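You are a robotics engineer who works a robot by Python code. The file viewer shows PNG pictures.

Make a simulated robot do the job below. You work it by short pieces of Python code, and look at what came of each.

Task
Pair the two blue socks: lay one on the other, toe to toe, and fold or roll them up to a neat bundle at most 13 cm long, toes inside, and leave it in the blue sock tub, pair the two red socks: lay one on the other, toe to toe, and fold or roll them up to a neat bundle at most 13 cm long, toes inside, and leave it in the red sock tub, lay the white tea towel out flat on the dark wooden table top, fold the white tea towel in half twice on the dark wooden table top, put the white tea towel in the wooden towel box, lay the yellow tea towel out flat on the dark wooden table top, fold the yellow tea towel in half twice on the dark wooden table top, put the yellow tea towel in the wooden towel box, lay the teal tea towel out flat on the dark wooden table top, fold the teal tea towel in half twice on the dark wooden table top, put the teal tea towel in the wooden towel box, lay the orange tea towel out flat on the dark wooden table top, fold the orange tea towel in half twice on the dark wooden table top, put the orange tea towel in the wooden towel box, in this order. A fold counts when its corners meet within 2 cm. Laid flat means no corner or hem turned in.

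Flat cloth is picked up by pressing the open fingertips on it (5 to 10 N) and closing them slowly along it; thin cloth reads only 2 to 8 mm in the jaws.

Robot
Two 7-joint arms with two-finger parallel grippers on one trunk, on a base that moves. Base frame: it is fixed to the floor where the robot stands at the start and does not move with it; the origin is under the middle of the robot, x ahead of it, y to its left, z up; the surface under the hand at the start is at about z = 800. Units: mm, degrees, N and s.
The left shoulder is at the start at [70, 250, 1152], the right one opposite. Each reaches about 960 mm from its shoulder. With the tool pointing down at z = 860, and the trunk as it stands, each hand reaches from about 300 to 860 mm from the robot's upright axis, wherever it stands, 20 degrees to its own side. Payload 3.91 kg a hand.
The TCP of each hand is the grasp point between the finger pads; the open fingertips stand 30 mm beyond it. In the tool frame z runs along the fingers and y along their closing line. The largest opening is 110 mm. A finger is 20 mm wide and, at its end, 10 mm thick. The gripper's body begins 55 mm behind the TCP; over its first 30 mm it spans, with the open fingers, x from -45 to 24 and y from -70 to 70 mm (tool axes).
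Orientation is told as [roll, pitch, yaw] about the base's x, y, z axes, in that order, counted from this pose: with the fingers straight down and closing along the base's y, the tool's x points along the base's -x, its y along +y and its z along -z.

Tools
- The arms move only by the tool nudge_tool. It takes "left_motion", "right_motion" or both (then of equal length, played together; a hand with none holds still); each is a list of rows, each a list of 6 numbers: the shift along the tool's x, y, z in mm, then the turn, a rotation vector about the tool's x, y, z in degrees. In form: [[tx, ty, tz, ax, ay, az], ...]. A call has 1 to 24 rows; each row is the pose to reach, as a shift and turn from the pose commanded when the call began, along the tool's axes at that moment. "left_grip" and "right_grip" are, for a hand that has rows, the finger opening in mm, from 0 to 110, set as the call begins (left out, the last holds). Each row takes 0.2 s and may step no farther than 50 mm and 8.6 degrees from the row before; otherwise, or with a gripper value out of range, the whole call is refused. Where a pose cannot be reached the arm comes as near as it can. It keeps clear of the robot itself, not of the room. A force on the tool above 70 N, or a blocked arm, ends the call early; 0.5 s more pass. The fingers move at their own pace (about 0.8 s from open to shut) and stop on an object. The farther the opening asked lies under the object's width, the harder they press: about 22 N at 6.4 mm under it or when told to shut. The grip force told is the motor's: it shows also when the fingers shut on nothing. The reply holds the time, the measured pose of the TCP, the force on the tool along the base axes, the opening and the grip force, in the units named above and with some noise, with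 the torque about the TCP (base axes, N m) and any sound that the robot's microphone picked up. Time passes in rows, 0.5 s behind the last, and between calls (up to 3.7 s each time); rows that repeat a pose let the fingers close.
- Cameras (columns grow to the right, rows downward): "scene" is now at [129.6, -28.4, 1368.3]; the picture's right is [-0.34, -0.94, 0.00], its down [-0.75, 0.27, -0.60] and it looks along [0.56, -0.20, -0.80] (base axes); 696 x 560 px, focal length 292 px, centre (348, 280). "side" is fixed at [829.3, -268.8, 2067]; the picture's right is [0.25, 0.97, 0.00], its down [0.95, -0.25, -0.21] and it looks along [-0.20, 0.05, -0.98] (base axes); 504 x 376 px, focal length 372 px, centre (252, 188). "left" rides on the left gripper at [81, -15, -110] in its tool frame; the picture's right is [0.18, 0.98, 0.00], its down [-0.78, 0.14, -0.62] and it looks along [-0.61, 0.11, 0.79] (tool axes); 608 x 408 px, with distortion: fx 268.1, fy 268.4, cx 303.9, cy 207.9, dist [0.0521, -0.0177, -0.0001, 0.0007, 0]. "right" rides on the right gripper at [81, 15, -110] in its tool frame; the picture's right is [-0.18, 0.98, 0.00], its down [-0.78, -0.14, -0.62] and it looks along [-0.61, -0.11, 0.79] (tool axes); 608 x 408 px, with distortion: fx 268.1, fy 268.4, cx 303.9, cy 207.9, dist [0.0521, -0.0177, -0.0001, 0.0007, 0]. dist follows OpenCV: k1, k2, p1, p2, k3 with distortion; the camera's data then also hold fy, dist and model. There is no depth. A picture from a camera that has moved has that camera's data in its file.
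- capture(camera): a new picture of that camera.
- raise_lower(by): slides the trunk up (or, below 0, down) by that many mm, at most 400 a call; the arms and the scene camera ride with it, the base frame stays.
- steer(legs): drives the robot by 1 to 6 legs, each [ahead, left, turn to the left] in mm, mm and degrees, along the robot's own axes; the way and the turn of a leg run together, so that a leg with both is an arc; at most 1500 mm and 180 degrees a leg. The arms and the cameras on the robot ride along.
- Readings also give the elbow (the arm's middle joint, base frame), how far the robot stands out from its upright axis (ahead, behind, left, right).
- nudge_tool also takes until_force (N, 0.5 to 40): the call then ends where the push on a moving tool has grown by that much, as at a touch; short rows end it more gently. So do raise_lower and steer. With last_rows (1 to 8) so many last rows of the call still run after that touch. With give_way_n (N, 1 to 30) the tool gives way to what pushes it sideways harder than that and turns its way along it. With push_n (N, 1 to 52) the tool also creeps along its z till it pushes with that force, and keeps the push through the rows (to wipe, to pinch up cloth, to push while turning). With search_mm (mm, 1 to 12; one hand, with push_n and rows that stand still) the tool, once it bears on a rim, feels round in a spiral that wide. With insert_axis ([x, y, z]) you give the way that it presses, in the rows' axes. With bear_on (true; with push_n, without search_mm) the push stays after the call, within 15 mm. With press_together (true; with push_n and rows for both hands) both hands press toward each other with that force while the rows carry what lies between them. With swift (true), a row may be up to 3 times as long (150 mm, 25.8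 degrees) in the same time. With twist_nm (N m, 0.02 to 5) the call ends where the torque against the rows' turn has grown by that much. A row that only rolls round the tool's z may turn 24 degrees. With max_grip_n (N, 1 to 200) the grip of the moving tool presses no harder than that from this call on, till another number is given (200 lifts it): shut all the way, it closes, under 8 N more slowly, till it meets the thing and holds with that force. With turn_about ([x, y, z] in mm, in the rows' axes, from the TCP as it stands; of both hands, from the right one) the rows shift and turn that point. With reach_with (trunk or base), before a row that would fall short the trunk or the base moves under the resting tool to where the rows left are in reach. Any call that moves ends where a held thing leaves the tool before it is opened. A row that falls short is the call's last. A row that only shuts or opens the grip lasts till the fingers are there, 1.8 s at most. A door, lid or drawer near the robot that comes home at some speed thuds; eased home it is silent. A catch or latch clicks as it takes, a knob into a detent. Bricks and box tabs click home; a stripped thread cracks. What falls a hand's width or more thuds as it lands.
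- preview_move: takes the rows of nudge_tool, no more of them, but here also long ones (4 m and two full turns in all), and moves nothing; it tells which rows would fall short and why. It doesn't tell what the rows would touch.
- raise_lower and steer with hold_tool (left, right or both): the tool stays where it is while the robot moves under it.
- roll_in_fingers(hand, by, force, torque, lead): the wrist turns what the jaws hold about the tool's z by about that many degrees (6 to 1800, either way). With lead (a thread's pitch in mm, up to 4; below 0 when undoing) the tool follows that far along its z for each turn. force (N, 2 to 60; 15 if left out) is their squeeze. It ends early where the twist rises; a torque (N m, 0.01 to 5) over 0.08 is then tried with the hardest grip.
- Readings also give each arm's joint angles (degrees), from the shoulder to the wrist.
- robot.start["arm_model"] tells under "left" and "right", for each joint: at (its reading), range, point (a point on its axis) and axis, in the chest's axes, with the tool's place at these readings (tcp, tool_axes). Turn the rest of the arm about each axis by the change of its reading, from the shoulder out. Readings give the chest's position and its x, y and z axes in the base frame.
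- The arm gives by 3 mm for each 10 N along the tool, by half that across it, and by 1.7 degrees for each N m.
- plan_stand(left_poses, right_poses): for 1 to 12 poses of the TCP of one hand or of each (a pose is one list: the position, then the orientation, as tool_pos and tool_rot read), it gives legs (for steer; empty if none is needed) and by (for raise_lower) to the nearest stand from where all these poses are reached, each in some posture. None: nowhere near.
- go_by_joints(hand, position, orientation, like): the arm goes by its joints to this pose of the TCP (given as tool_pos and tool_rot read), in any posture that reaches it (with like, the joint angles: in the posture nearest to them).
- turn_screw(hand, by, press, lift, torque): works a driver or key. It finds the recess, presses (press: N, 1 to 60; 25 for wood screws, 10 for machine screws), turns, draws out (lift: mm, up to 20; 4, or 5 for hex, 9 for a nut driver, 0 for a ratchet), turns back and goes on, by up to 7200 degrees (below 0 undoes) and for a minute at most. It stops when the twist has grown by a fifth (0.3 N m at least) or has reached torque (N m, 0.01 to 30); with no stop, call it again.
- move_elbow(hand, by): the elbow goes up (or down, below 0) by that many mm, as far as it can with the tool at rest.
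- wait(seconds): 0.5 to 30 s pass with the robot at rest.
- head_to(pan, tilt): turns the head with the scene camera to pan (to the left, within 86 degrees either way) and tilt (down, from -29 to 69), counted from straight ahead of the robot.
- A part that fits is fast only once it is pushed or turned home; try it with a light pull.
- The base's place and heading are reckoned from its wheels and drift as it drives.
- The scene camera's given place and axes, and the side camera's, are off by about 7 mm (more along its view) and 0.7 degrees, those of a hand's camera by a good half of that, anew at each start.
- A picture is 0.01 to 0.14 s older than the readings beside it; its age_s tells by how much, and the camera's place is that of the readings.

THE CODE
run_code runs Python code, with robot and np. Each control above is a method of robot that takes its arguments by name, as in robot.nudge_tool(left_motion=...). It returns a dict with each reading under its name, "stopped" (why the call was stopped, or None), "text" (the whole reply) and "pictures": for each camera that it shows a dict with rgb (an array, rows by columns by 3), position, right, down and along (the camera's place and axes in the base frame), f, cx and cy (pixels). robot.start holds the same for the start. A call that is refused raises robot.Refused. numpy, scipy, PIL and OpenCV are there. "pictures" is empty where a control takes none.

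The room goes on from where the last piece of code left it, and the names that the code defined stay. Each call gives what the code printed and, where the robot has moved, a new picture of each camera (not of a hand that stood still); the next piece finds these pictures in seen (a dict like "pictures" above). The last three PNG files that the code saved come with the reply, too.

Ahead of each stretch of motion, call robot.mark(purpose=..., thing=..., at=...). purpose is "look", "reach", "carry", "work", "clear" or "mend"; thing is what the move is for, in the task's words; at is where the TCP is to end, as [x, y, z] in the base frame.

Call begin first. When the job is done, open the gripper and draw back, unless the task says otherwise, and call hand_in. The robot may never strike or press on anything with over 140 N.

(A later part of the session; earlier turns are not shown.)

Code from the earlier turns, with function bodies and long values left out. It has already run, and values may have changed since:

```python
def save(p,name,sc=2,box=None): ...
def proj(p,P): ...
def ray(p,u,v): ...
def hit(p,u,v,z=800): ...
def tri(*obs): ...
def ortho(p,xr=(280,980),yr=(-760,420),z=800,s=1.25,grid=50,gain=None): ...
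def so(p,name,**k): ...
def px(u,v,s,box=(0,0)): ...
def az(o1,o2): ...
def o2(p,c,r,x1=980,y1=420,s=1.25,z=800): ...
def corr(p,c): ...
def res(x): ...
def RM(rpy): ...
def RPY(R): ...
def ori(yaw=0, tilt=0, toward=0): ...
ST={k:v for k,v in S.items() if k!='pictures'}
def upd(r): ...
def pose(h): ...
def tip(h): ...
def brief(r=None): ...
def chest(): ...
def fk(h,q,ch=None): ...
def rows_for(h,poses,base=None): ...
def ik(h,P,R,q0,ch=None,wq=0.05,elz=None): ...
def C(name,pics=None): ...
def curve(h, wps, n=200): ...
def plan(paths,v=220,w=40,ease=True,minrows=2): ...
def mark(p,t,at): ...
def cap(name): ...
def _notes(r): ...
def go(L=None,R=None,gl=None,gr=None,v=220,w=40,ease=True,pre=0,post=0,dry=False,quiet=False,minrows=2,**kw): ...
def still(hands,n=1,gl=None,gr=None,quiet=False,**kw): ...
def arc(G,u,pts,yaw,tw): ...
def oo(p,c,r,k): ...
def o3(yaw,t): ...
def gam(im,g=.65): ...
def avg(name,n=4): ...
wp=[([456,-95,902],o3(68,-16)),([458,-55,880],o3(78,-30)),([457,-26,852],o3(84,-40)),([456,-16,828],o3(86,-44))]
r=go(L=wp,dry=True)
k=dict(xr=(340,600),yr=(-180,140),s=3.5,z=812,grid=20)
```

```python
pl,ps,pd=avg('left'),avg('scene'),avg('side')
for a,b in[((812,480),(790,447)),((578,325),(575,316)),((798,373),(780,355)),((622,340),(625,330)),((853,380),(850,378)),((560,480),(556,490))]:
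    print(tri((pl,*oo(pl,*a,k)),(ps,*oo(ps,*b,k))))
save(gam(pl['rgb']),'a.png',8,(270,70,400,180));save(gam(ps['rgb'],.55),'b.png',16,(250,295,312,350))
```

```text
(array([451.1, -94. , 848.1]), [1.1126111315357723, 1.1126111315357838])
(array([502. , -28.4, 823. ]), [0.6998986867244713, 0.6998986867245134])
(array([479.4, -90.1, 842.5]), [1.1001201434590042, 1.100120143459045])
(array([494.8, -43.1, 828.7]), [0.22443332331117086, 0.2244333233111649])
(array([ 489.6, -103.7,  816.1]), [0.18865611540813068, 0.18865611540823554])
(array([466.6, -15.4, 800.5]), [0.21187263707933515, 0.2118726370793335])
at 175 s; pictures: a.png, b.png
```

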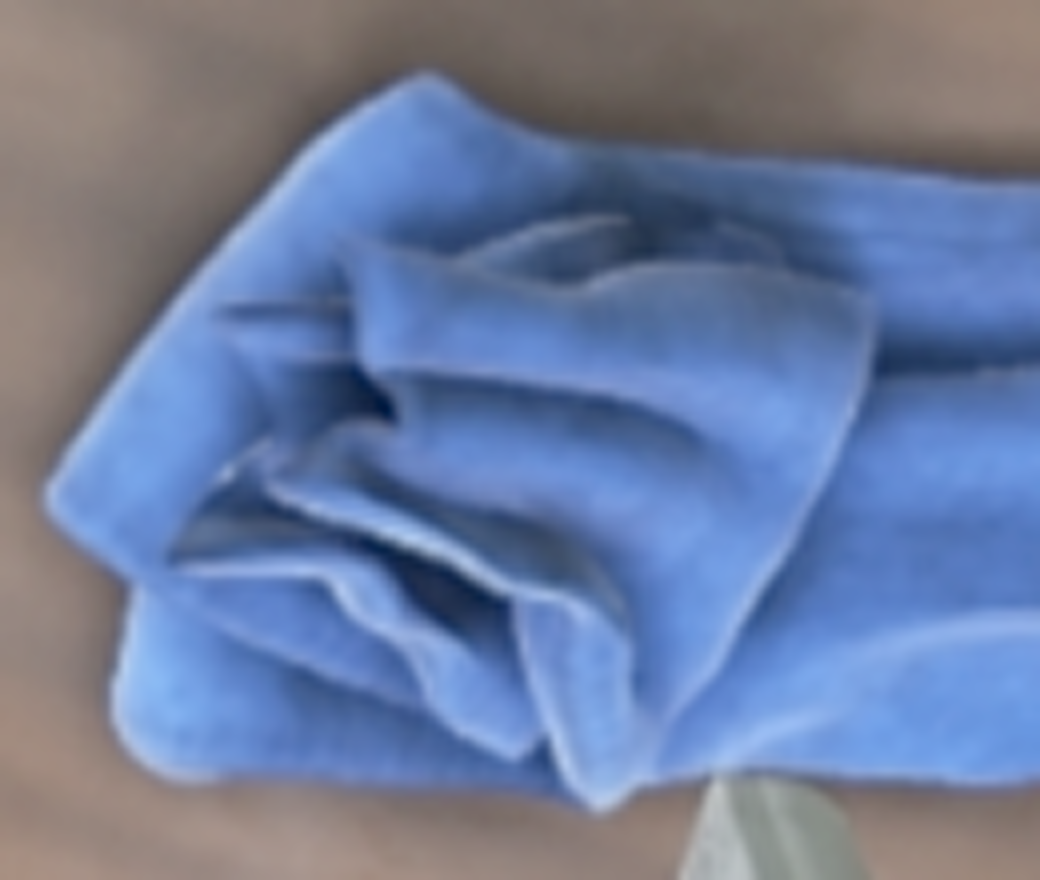

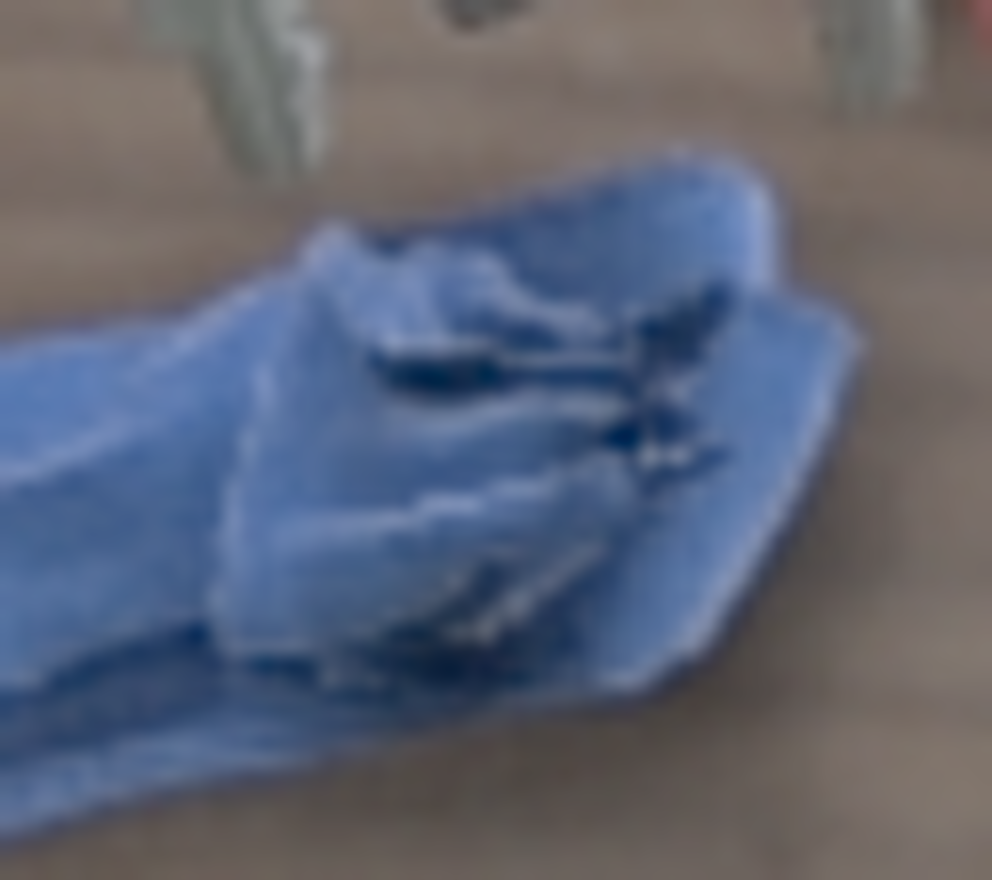

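```python
mark('mend','blue socks',[463,-64,833])
go(L=[([466,-72,890],o3(-65,-14)),([463,-65,833],o3(-92,-25))],gl=62,v=130,w=45,quiet=True)
still(['left'],1,gl=0,quiet=True);print(ST['left_gripper_width'])
mark('mend','blue socks',[428,-156,868])
go(L=[([464,-85,895],o3(-100,-22)),([448,-128,895],o3(-115,-22)),([428,-158,866],o3(-122,-25))],v=120)
so(avg('scene'),'a.png',gain=.65,**k);so(avg('side'),'b.png',gain=.7,**k);so(cap('left'),'c.png',gain=.7,**k)
```

```text
6.2
t 181.2 stopped None
  left tcp [ 420.5 -168.4  893.4] tip [ 427.3 -157.7  866.2] rot [   0.2   24.9 -121.9] F [ 0.5 -0.1 -0.7] w 6.0 g 22.2 
      q [ 106.1    5.6 -118.3  119.    86.2  -83.5  -11.2] el [ 457.    73.1 1255.9]
  right tcp [ 438.7 -420.5  964.7] tip [ 438.8 -420.5  934.7] rot [-0.1 -0.2 45. ] F [ 0.3 -0.2 -0.1] w 69.7 g 0.1 
      q [ 94.   55.9 -94.2 129.7  90.8 -87.8  28.6] el [ 309.8 -769.1 1170.1]
at 181 s; pictures: scene, left, side, a.png, b.png, c.png
```

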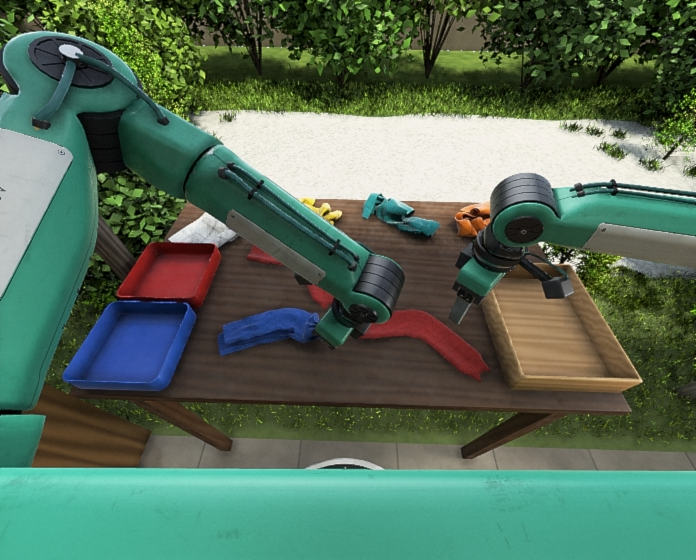

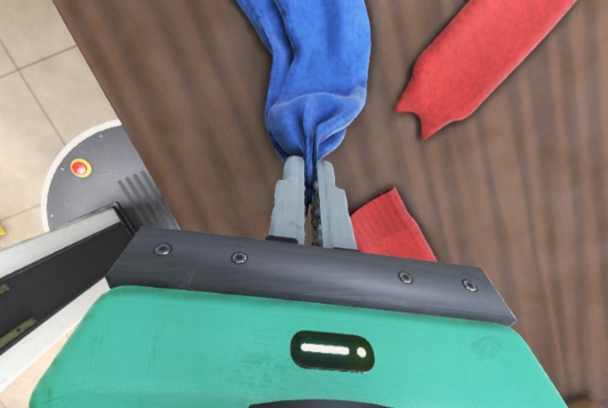

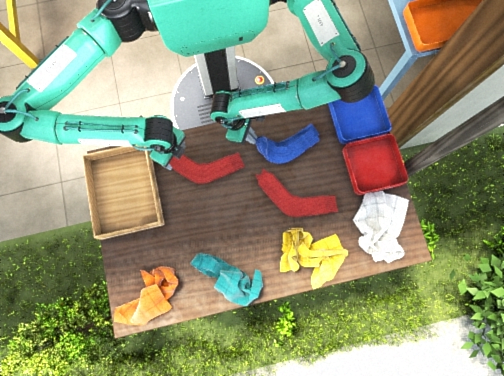

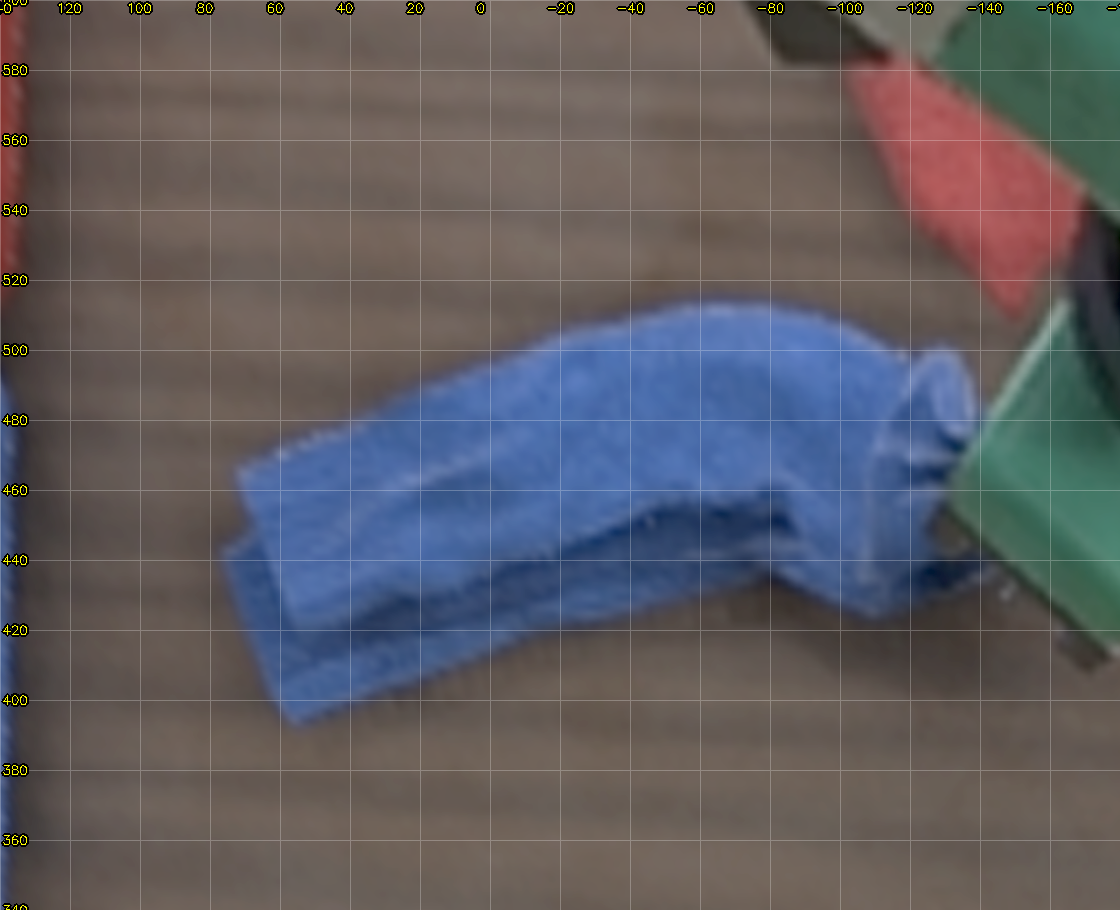

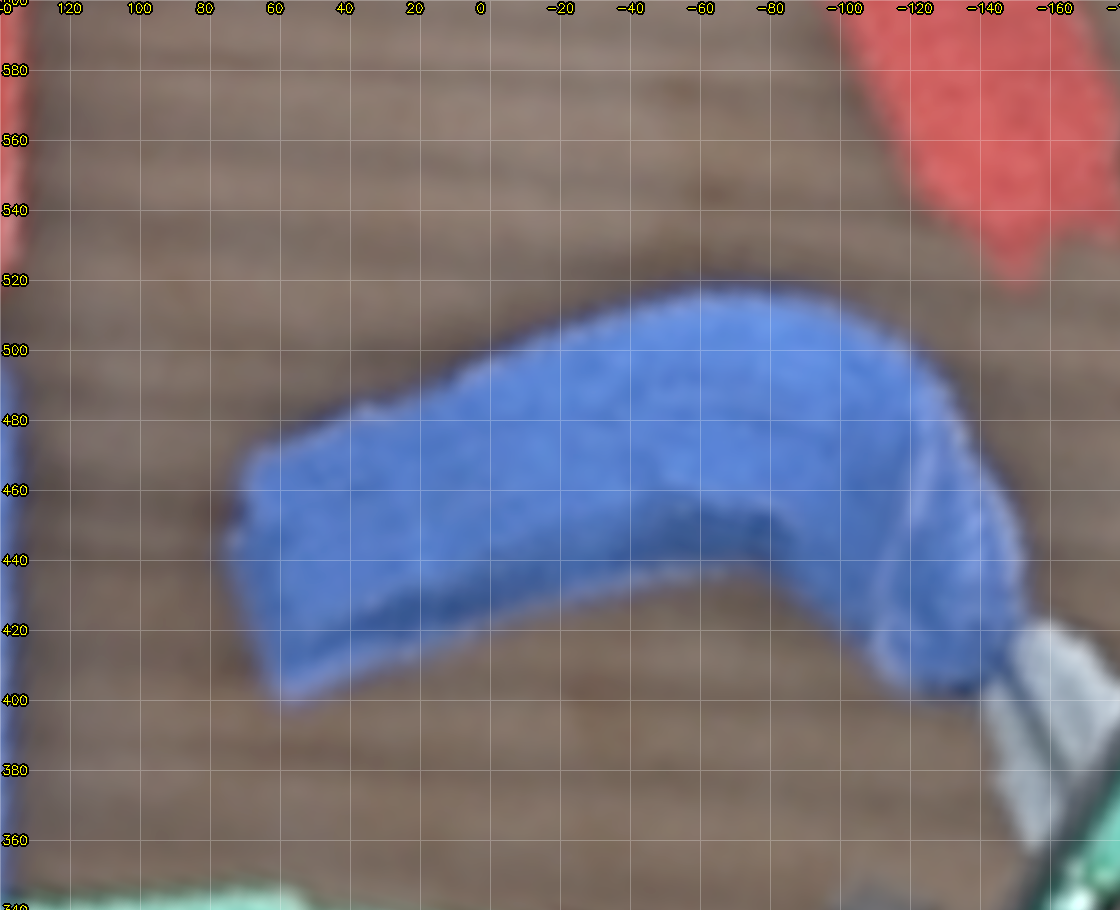

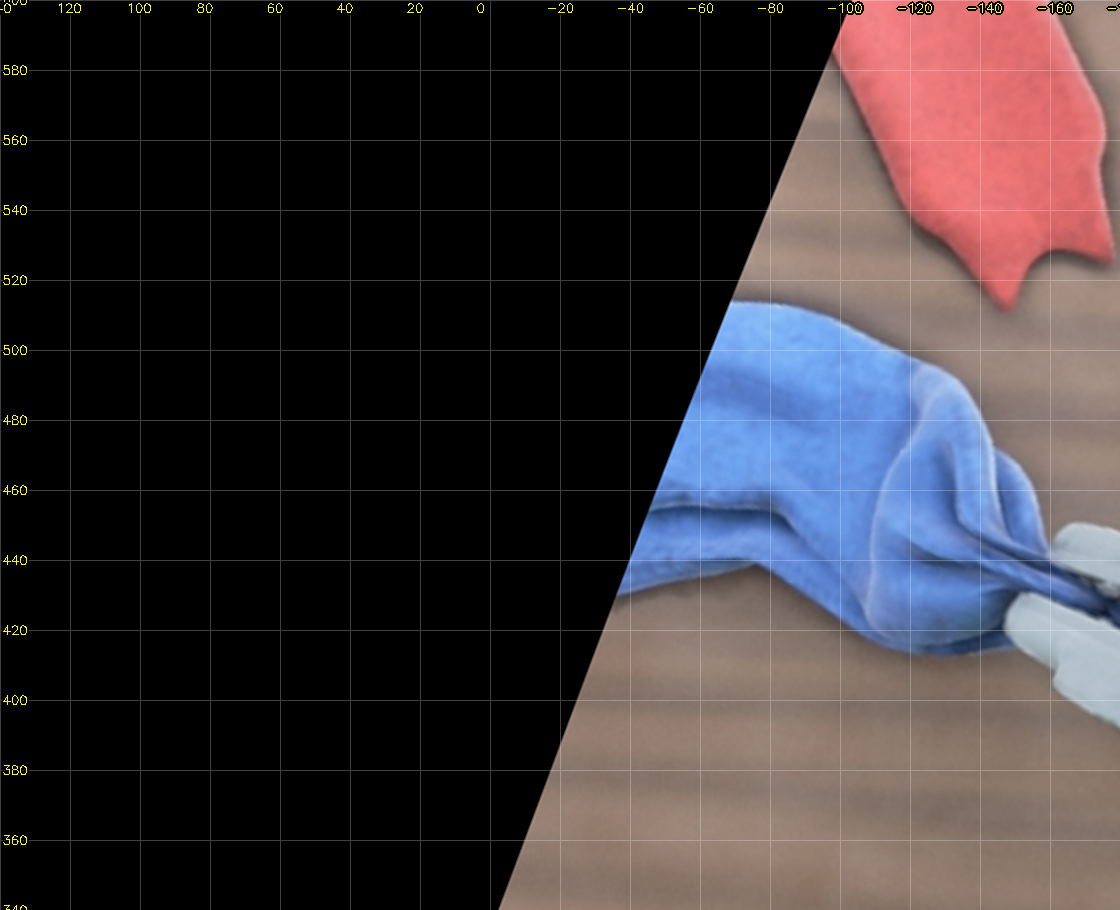

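```python
mark('work','blue socks',[453,-45,834])
go(L=[([438,-142,892],o3(-112,0)),([447,-105,898],o3(-100,20)),([452,-68,874],o3(-92,33)),([453,-44,836],o3(-88,39))],v=110)
so(avg('scene'),'a.png',gain=.65,**k);so(avg('side'),'b.png',gain=.7,**k);save(gam(cap('left')['rgb']),'c.png',3,(150,50,470,260))
```

```text
t 184.7 stopped None
  left tcp [453.1 -25.4 859.6] tip [453.6 -44.1 836.2] rot [ -0.2 -38.7 -88. ] F [-0.7  0.5  0.5] w 5.7 g 21.5 
      q [  84.8   62.4 -108.7  122.8   99.7  -38.6  -39.9] el [ 271.1  397.1 1128.9]
  right tcp [ 438.9 -419.8  964.7] tip [ 439.  -419.8  934.7] rot [-0.1 -0.2 45. ] F [ 0.6 -0.2 -0.1] w 69.7 g 0.1 
      q [ 94.   56.  -94.2 129.6  90.9 -87.7  28.5] el [ 309.8 -768.9 1169. ]
at 185 s; pictures: scene, left, side, a.png, b.png, c.png
```

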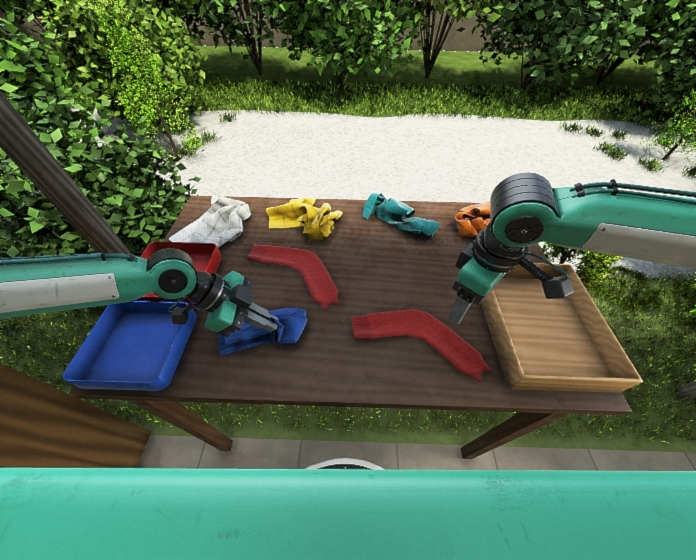

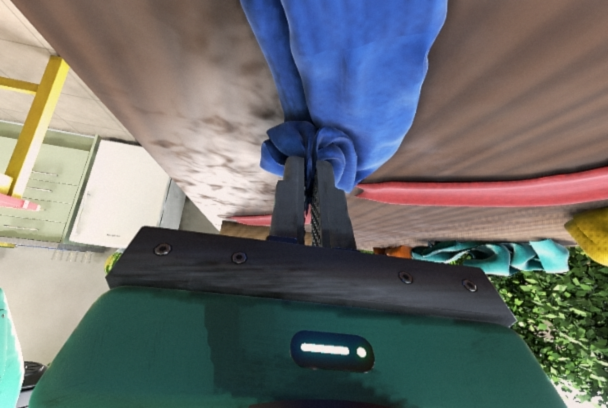

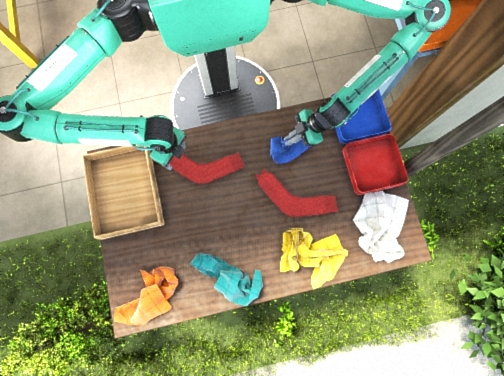

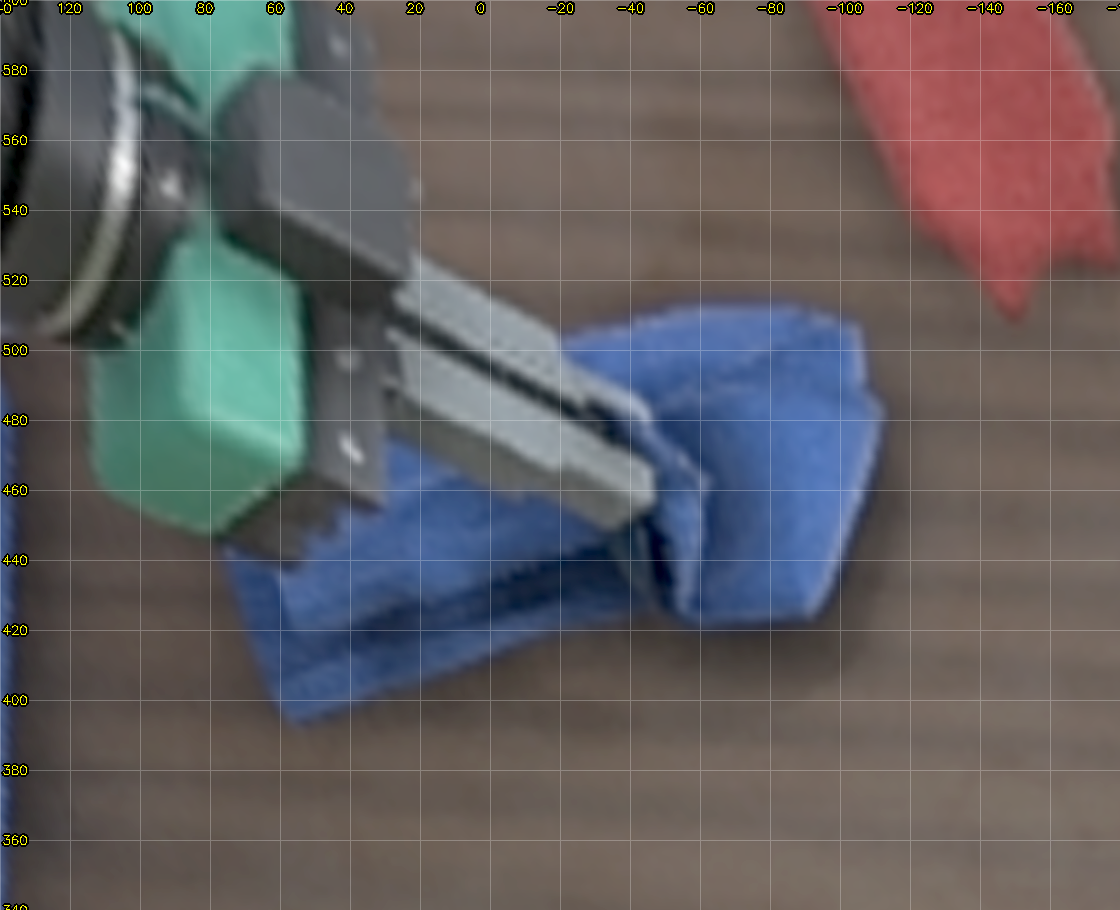

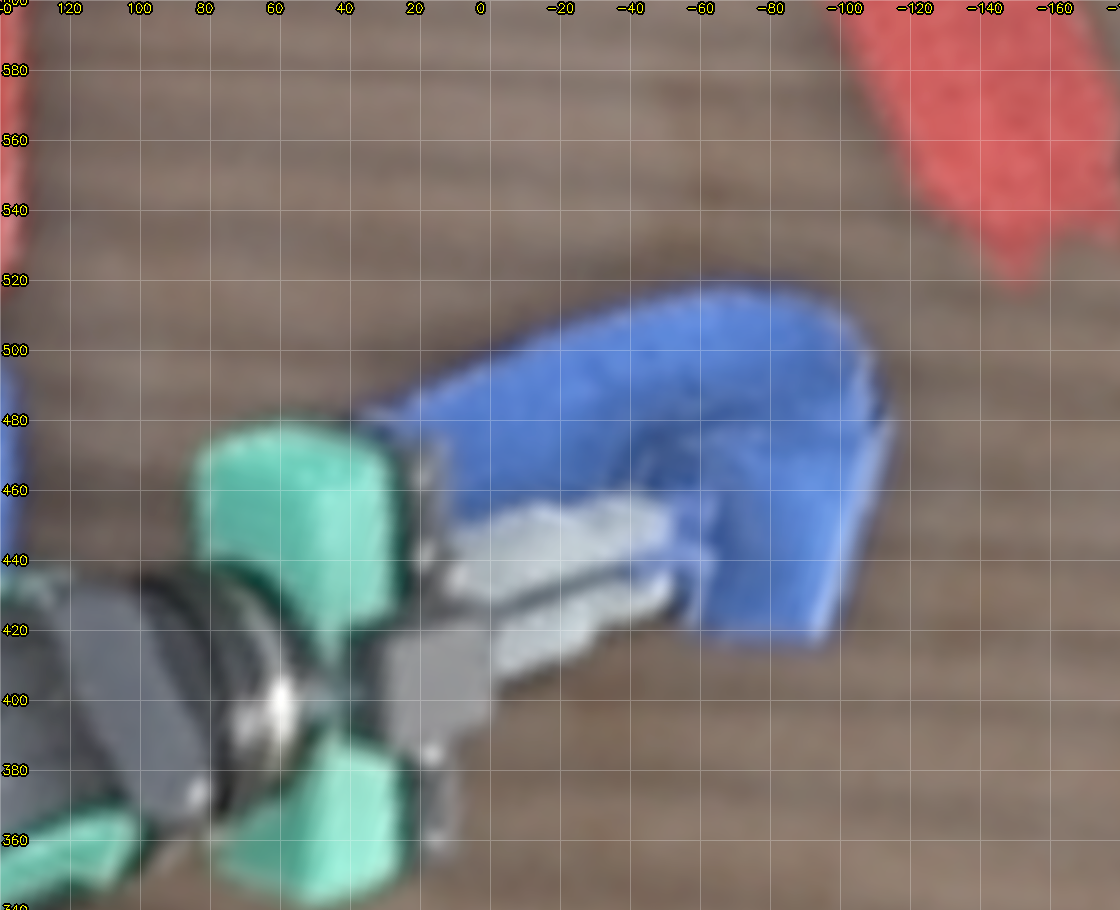

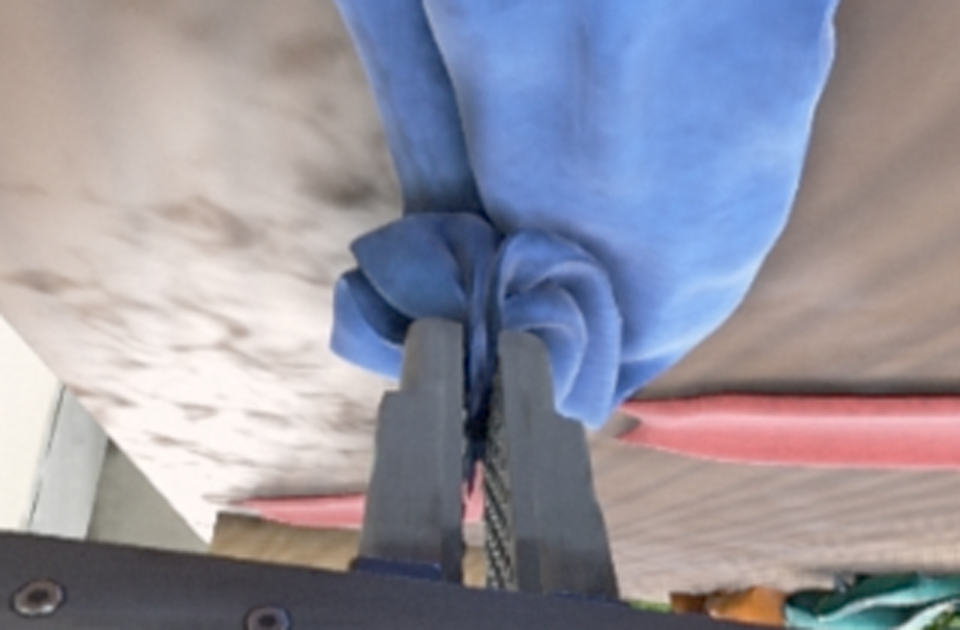

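```python
mark('work','blue socks',[453,-24,846])
go(L=[([453,-36,848],o3(-88,42)),([452,-24,846],o3(-86,42))],v=60,quiet=True)
still(['left'],1,gl=60,quiet=True)
mark('reach','blue socks',[465,-95,890])
go(L=[([451,0,880],o3(-85,32)),([456,-40,910],o3(-85,5)),([465,-100,890],o3(-88,-25))],v=160)
so(avg('scene'),'a.png',gain=.65,**k);so(avg('side'),'b.png',gain=.7,**k);so(cap('left'),'c.png',gain=.7,**k)
```

```text
t 189.8 stopped None
  left tcp [ 465.5 -112.2  917.3] tip [465.1 -99.7 890. ] rot [ -0.1  24.7 -88.2] F [ 0.7  0.4 -0.5] w 60.1 g 0.1 
      q [ 104.    16.7 -114.6  111.7   96.6  -90.9    2.6] el [ 448.9  149.  1239. ]
  right tcp [ 438.7 -420.7  964.4] tip [ 438.8 -420.7  934.4] rot [-0.1 -0.2 45. ] F [ 0.4 -0.2 -0.2] w 69.7 g 0.1 
      q [ 94.1  56.  -94.1 129.7  90.9 -87.8  28.5] el [ 309.8 -768.9 1169. ]
at 190 s; pictures: scene, left, side, a.png, b.png, c.png
```

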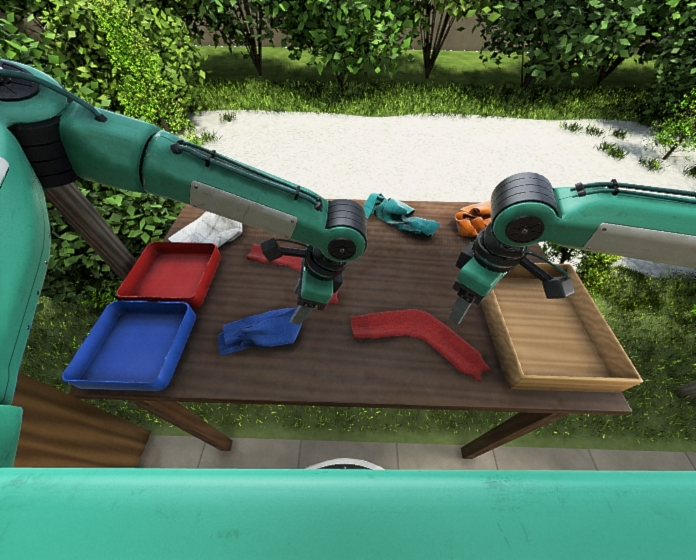

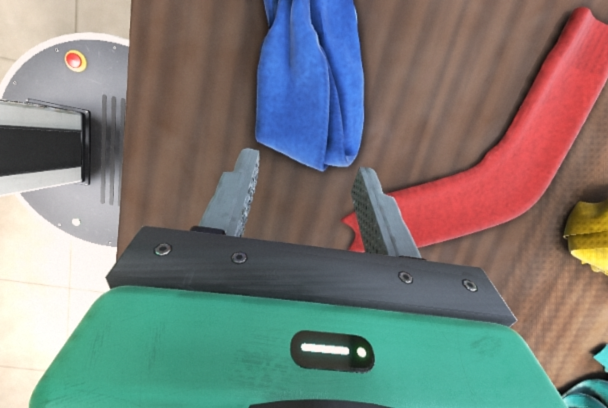

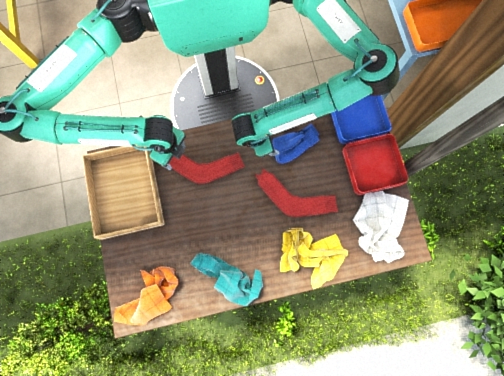

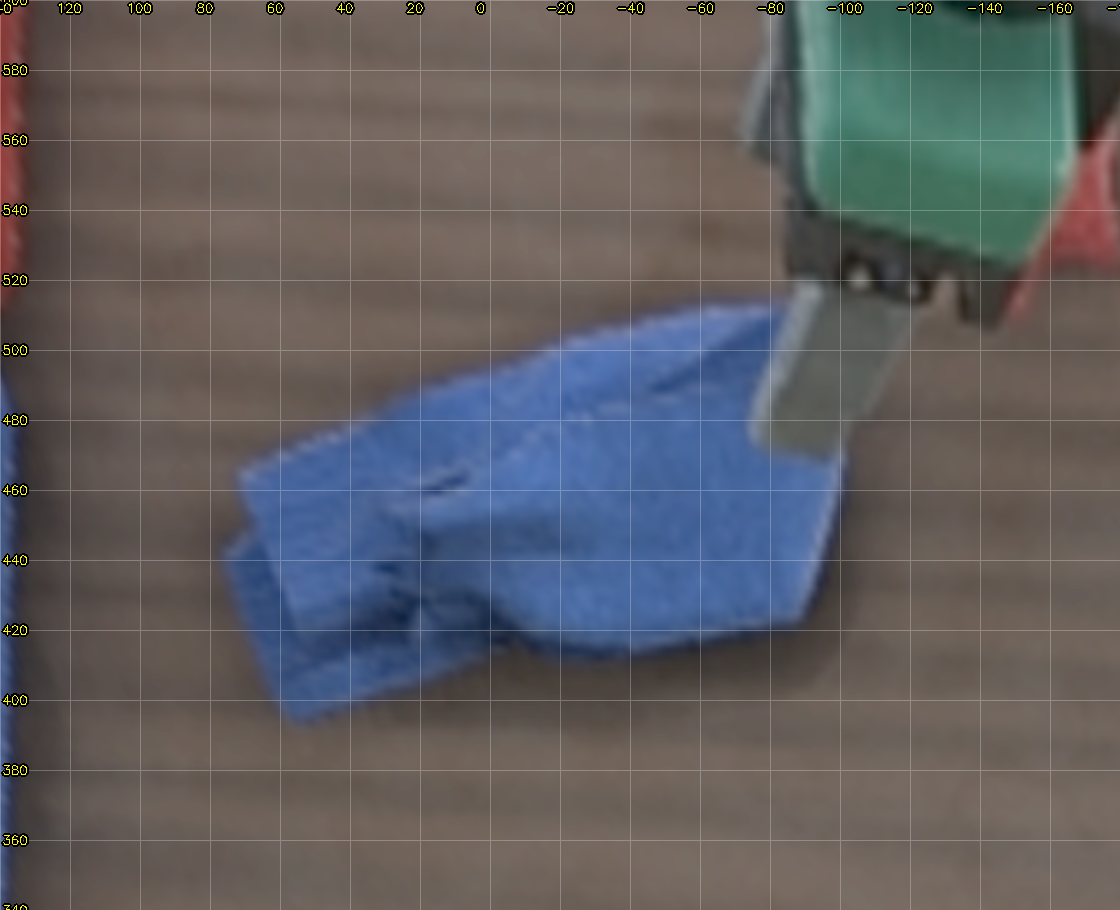

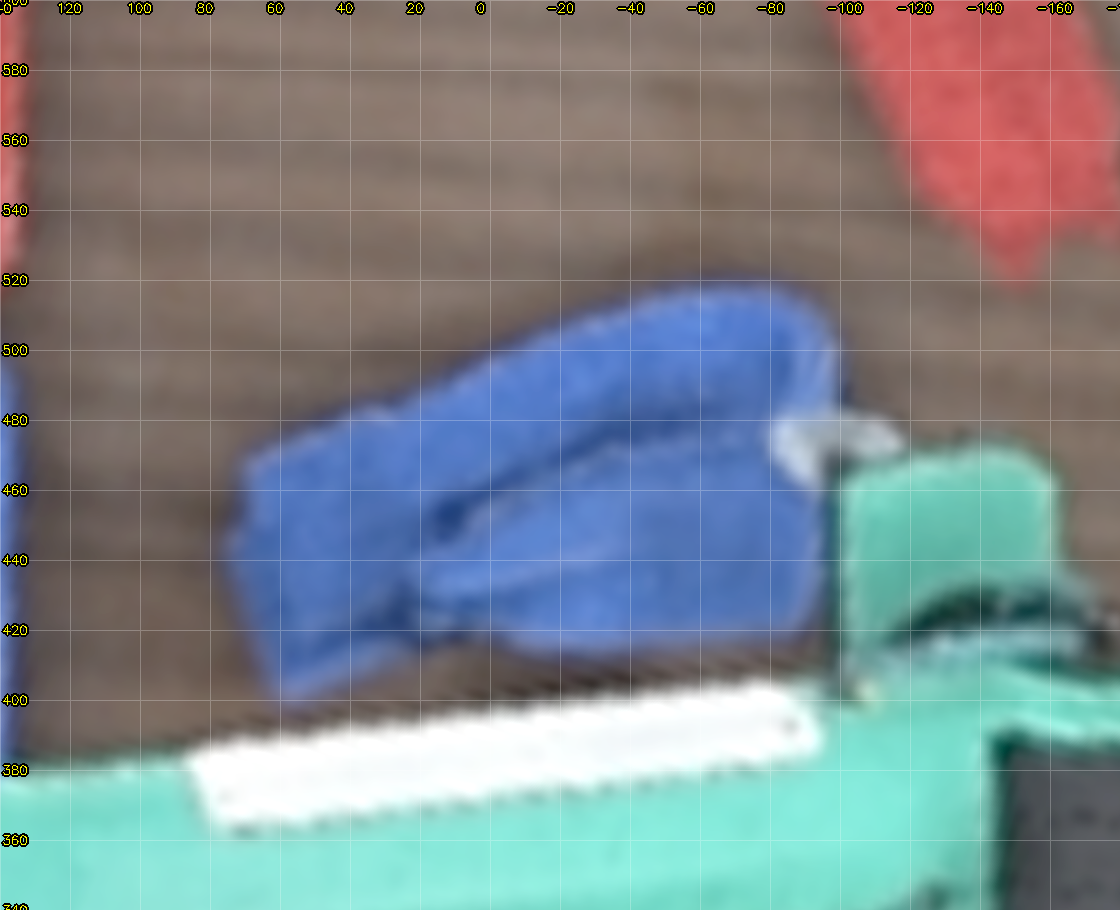

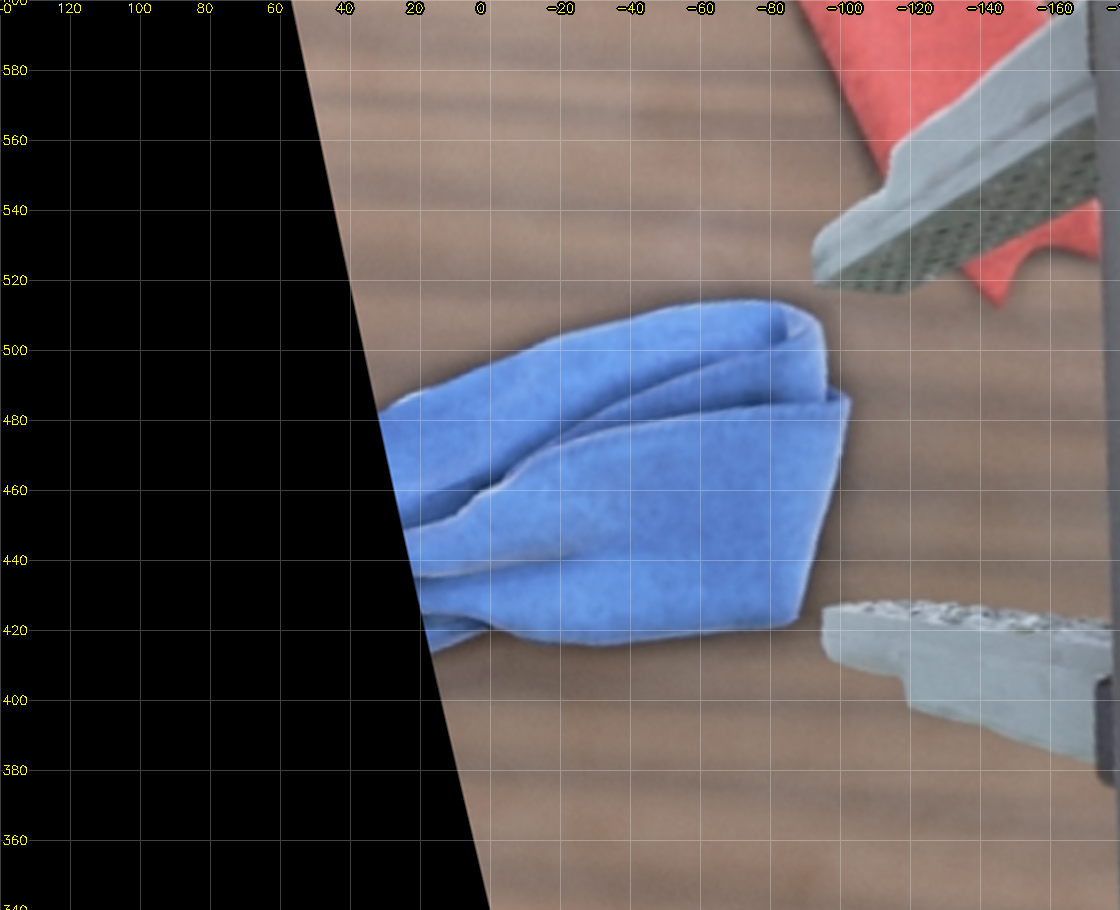

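```python
mark('reach','blue socks',[467,-72,806])
go(L=[([467,-82,850],o3(-88,-40)),([467,-72,822],o3(-88,-44))],gl=106,v=120,quiet=True)
go(L=[([467,-72,796],None)],v=40,ease=False,until_force=2.5,quiet=True);print(tip('left'))
still(['left'],1,gl=0,quiet=True);print(ST['left_gripper_width'])
mark('carry','blue socks',[425,235,1015])
wp=[([462,-55,870],o3(-88,-22)),([452,0,965],o3(-89,10)),([438,110,1015],o3(-90,30)),([422,245,1015],o3(-90,38))]
r=go(L=wp,dry=True)
if 'every row' in r['text']: go(L=wp,v=170)
pl,ps,pd=cap('left'),avg('scene'),avg('side')
save(gam(ps['rgb'],.55),'a.png',6,(0,220,200,400));save(gam(pd['rgb']),'b.png',8,(310,50,450,160));save(gam(pl['rgb'],.6),'c.png',2)
```

```text
NOTE ["stopped in row 4 (left hand): the force on the tool changed by as much as was asked; the commanded pose now lies on the row's line, as far along as the tool got"]
[467.  -71.7 806.4]
10.9
15 rows; every row is in reach
t 198.5 stopped None
  left tcp [ 423.2  265.  1036.5] tip [ 423.3  246.4 1012.9] rot [  0.2 -38.2 -90.1] F [-0.6  0.6  0.4] w 10.4 g 22.2 
      q [ 106.4   94.9 -100.3  108.8  127.5  -86.   -75.3] el [  58.2  452.  1148. ]
  right tcp [ 438.7 -418.9  965. ] tip [ 438.8 -418.9  935. ] rot [-0.1 -0.2 45. ] F [ 0.2 -0.1 -0.3] w 69.7 g 0.1 
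      q [ 93.9  55.9 -94.3 129.5  90.7 -87.6  28.4] el [ 310. -769. 1170.]
at 199 s; pictures: scene, left, side, a.png, b.png, c.png
```

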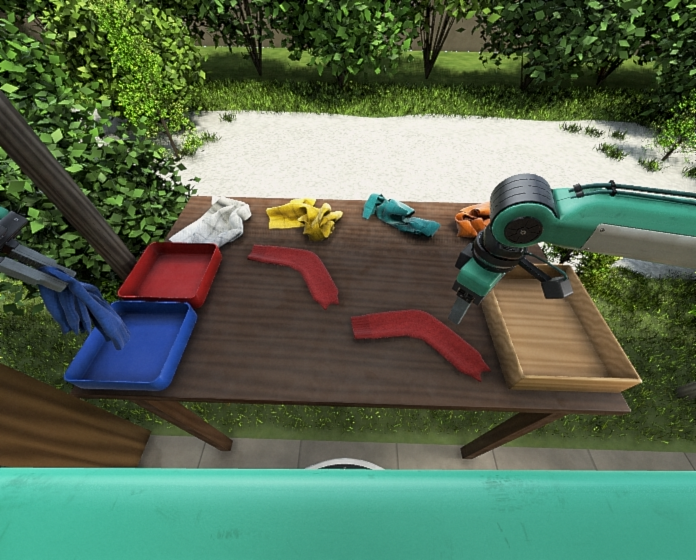

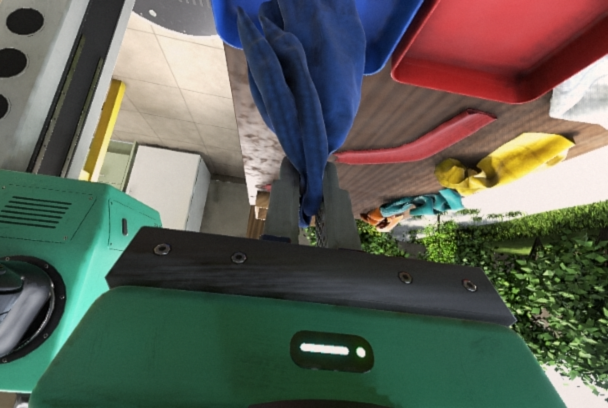

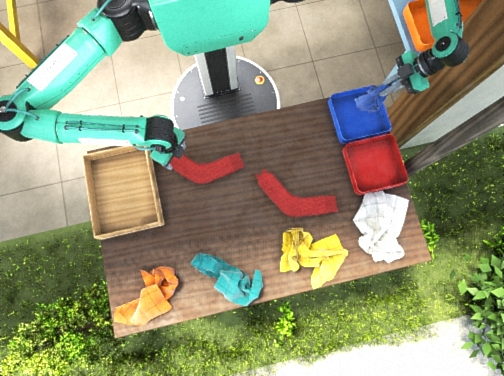

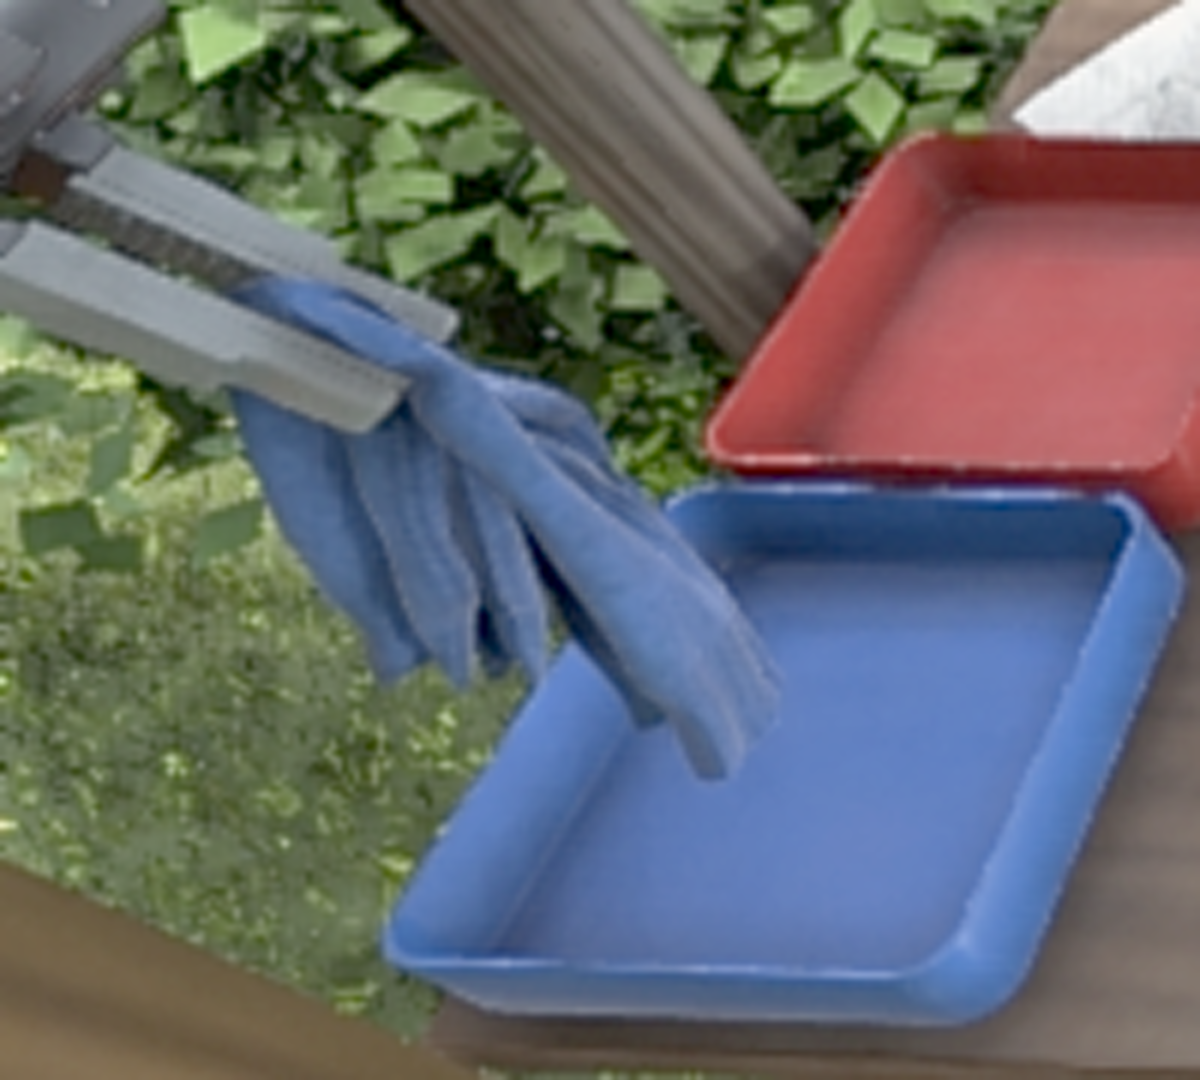

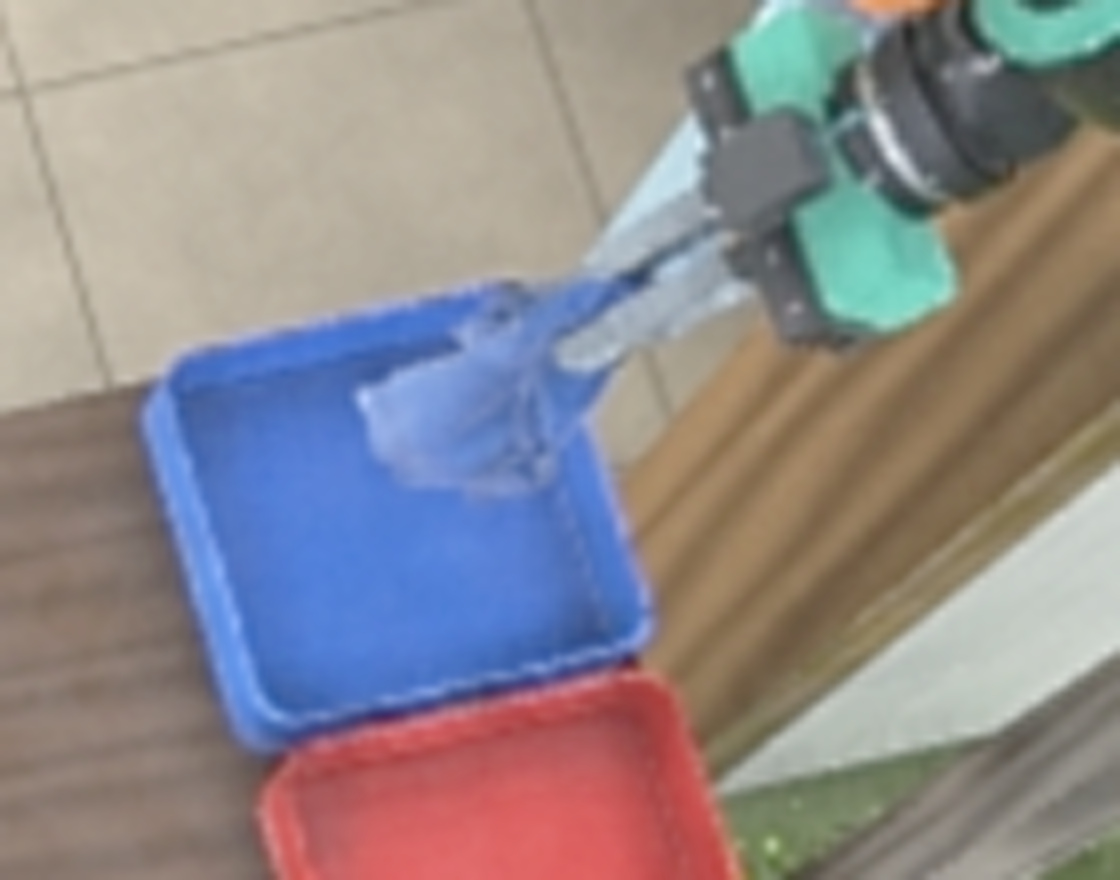

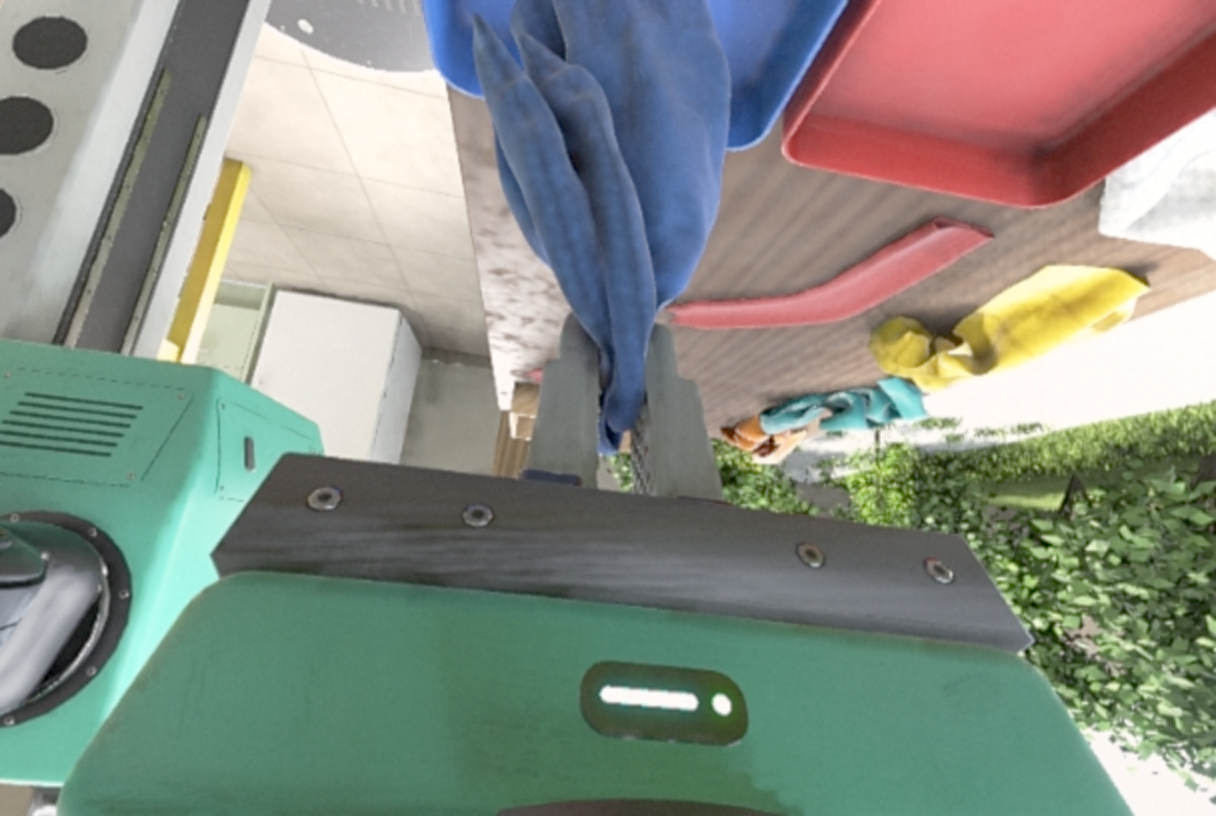

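```python
print(tri((ps,*px(722,778,6,(0,220))),(pd,*px(362,393,8,(310,50)))))
print(tri((ps,*px(780,690,6,(0,220))),(pd,*px(400,478,8,(310,50)))))
print(tri((ps,*px(385,685,6,(0,220))),(pl,*px(473,13,2))),tri((ps,*px(462,688,6,(0,220))),(pl,*px(473,13,2))))
print(tri((ps,*px(462,688,6,(0,220))),(pl,*px(523,35,2))),tri((ps,*px(538,680,6,(0,220))),(pl,*px(515,10,2))))
```

```text
(array([374.2, 216.2, 875.7]), [0.8894922677474173, 0.8894922677474728])
(array([411.5, 224.6, 862.6]), [0.19918313654658623, 0.19918313654652162])
(array([371.9, 276.9, 934.1]), [1.2744714464554816, 1.2744714464554125]) (array([372.8, 266.2, 924.1]), [5.115591056258461, 5.115591056258501])
(array([380.6, 265.4, 923.2]), [2.250672458275325, 2.250672458275331]) (array([382.8, 258.7, 911. ]), [4.947967221410141, 4.947967221410163])
at 199 s; pictures: none, as the robot has not moved
```

```python
mark('work','blue socks',[418,250,852])
wp=[([438,284,985],o3(-90,38)),([440,285,950],o3(-90,38)),([440,245,925],o3(-90,38)),([438,203,900],o3(-90,38)),([436,190,882],o3(-90,40))]
wp2=[([428,215,874],o3(-88,46)),([418,250,852],o3(-86,52))]
r=go(L=wp+wp2,dry=True)
if 'every row' in r['text']:
    go(L=wp,v=110)
    ps,pd=avg('scene'),avg('side')
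    save(gam(ps['rgb'],.55),'a.png',7,(50,260,220,400));save(gam(pd['rgb']),'b.png',10,(310,70,410,160));save(gam(cap('left')['rgb'],.6),'c.png',2)
```

```text
8 rows; every row is in reach
t 201.6 stopped None
  left tcp [435.2 208.9 905.4] tip [435.1 189.6 882.4] rot [  0.  -40.  -90.2] F [-0.6  0.8  0.2] w 10.4 g 22.5 
      q [  91.7   89.1 -107.7  111.3  125.2  -64.   -82.3] el [  96.   451.2 1150.1]
  right tcp [ 438.7 -419.   965. ] tip [ 438.8 -419.   935. ] rot [-0.1 -0.2 45. ] F [ 0.4 -0.1 -0.2] w 69.7 g 0.0 
      q [ 93.9  55.9 -94.3 129.5  90.7 -87.6  28.4] el [ 310. -769. 1170.]
at 202 s; pictures: scene, left, side, a.png, b.png, c.png
```

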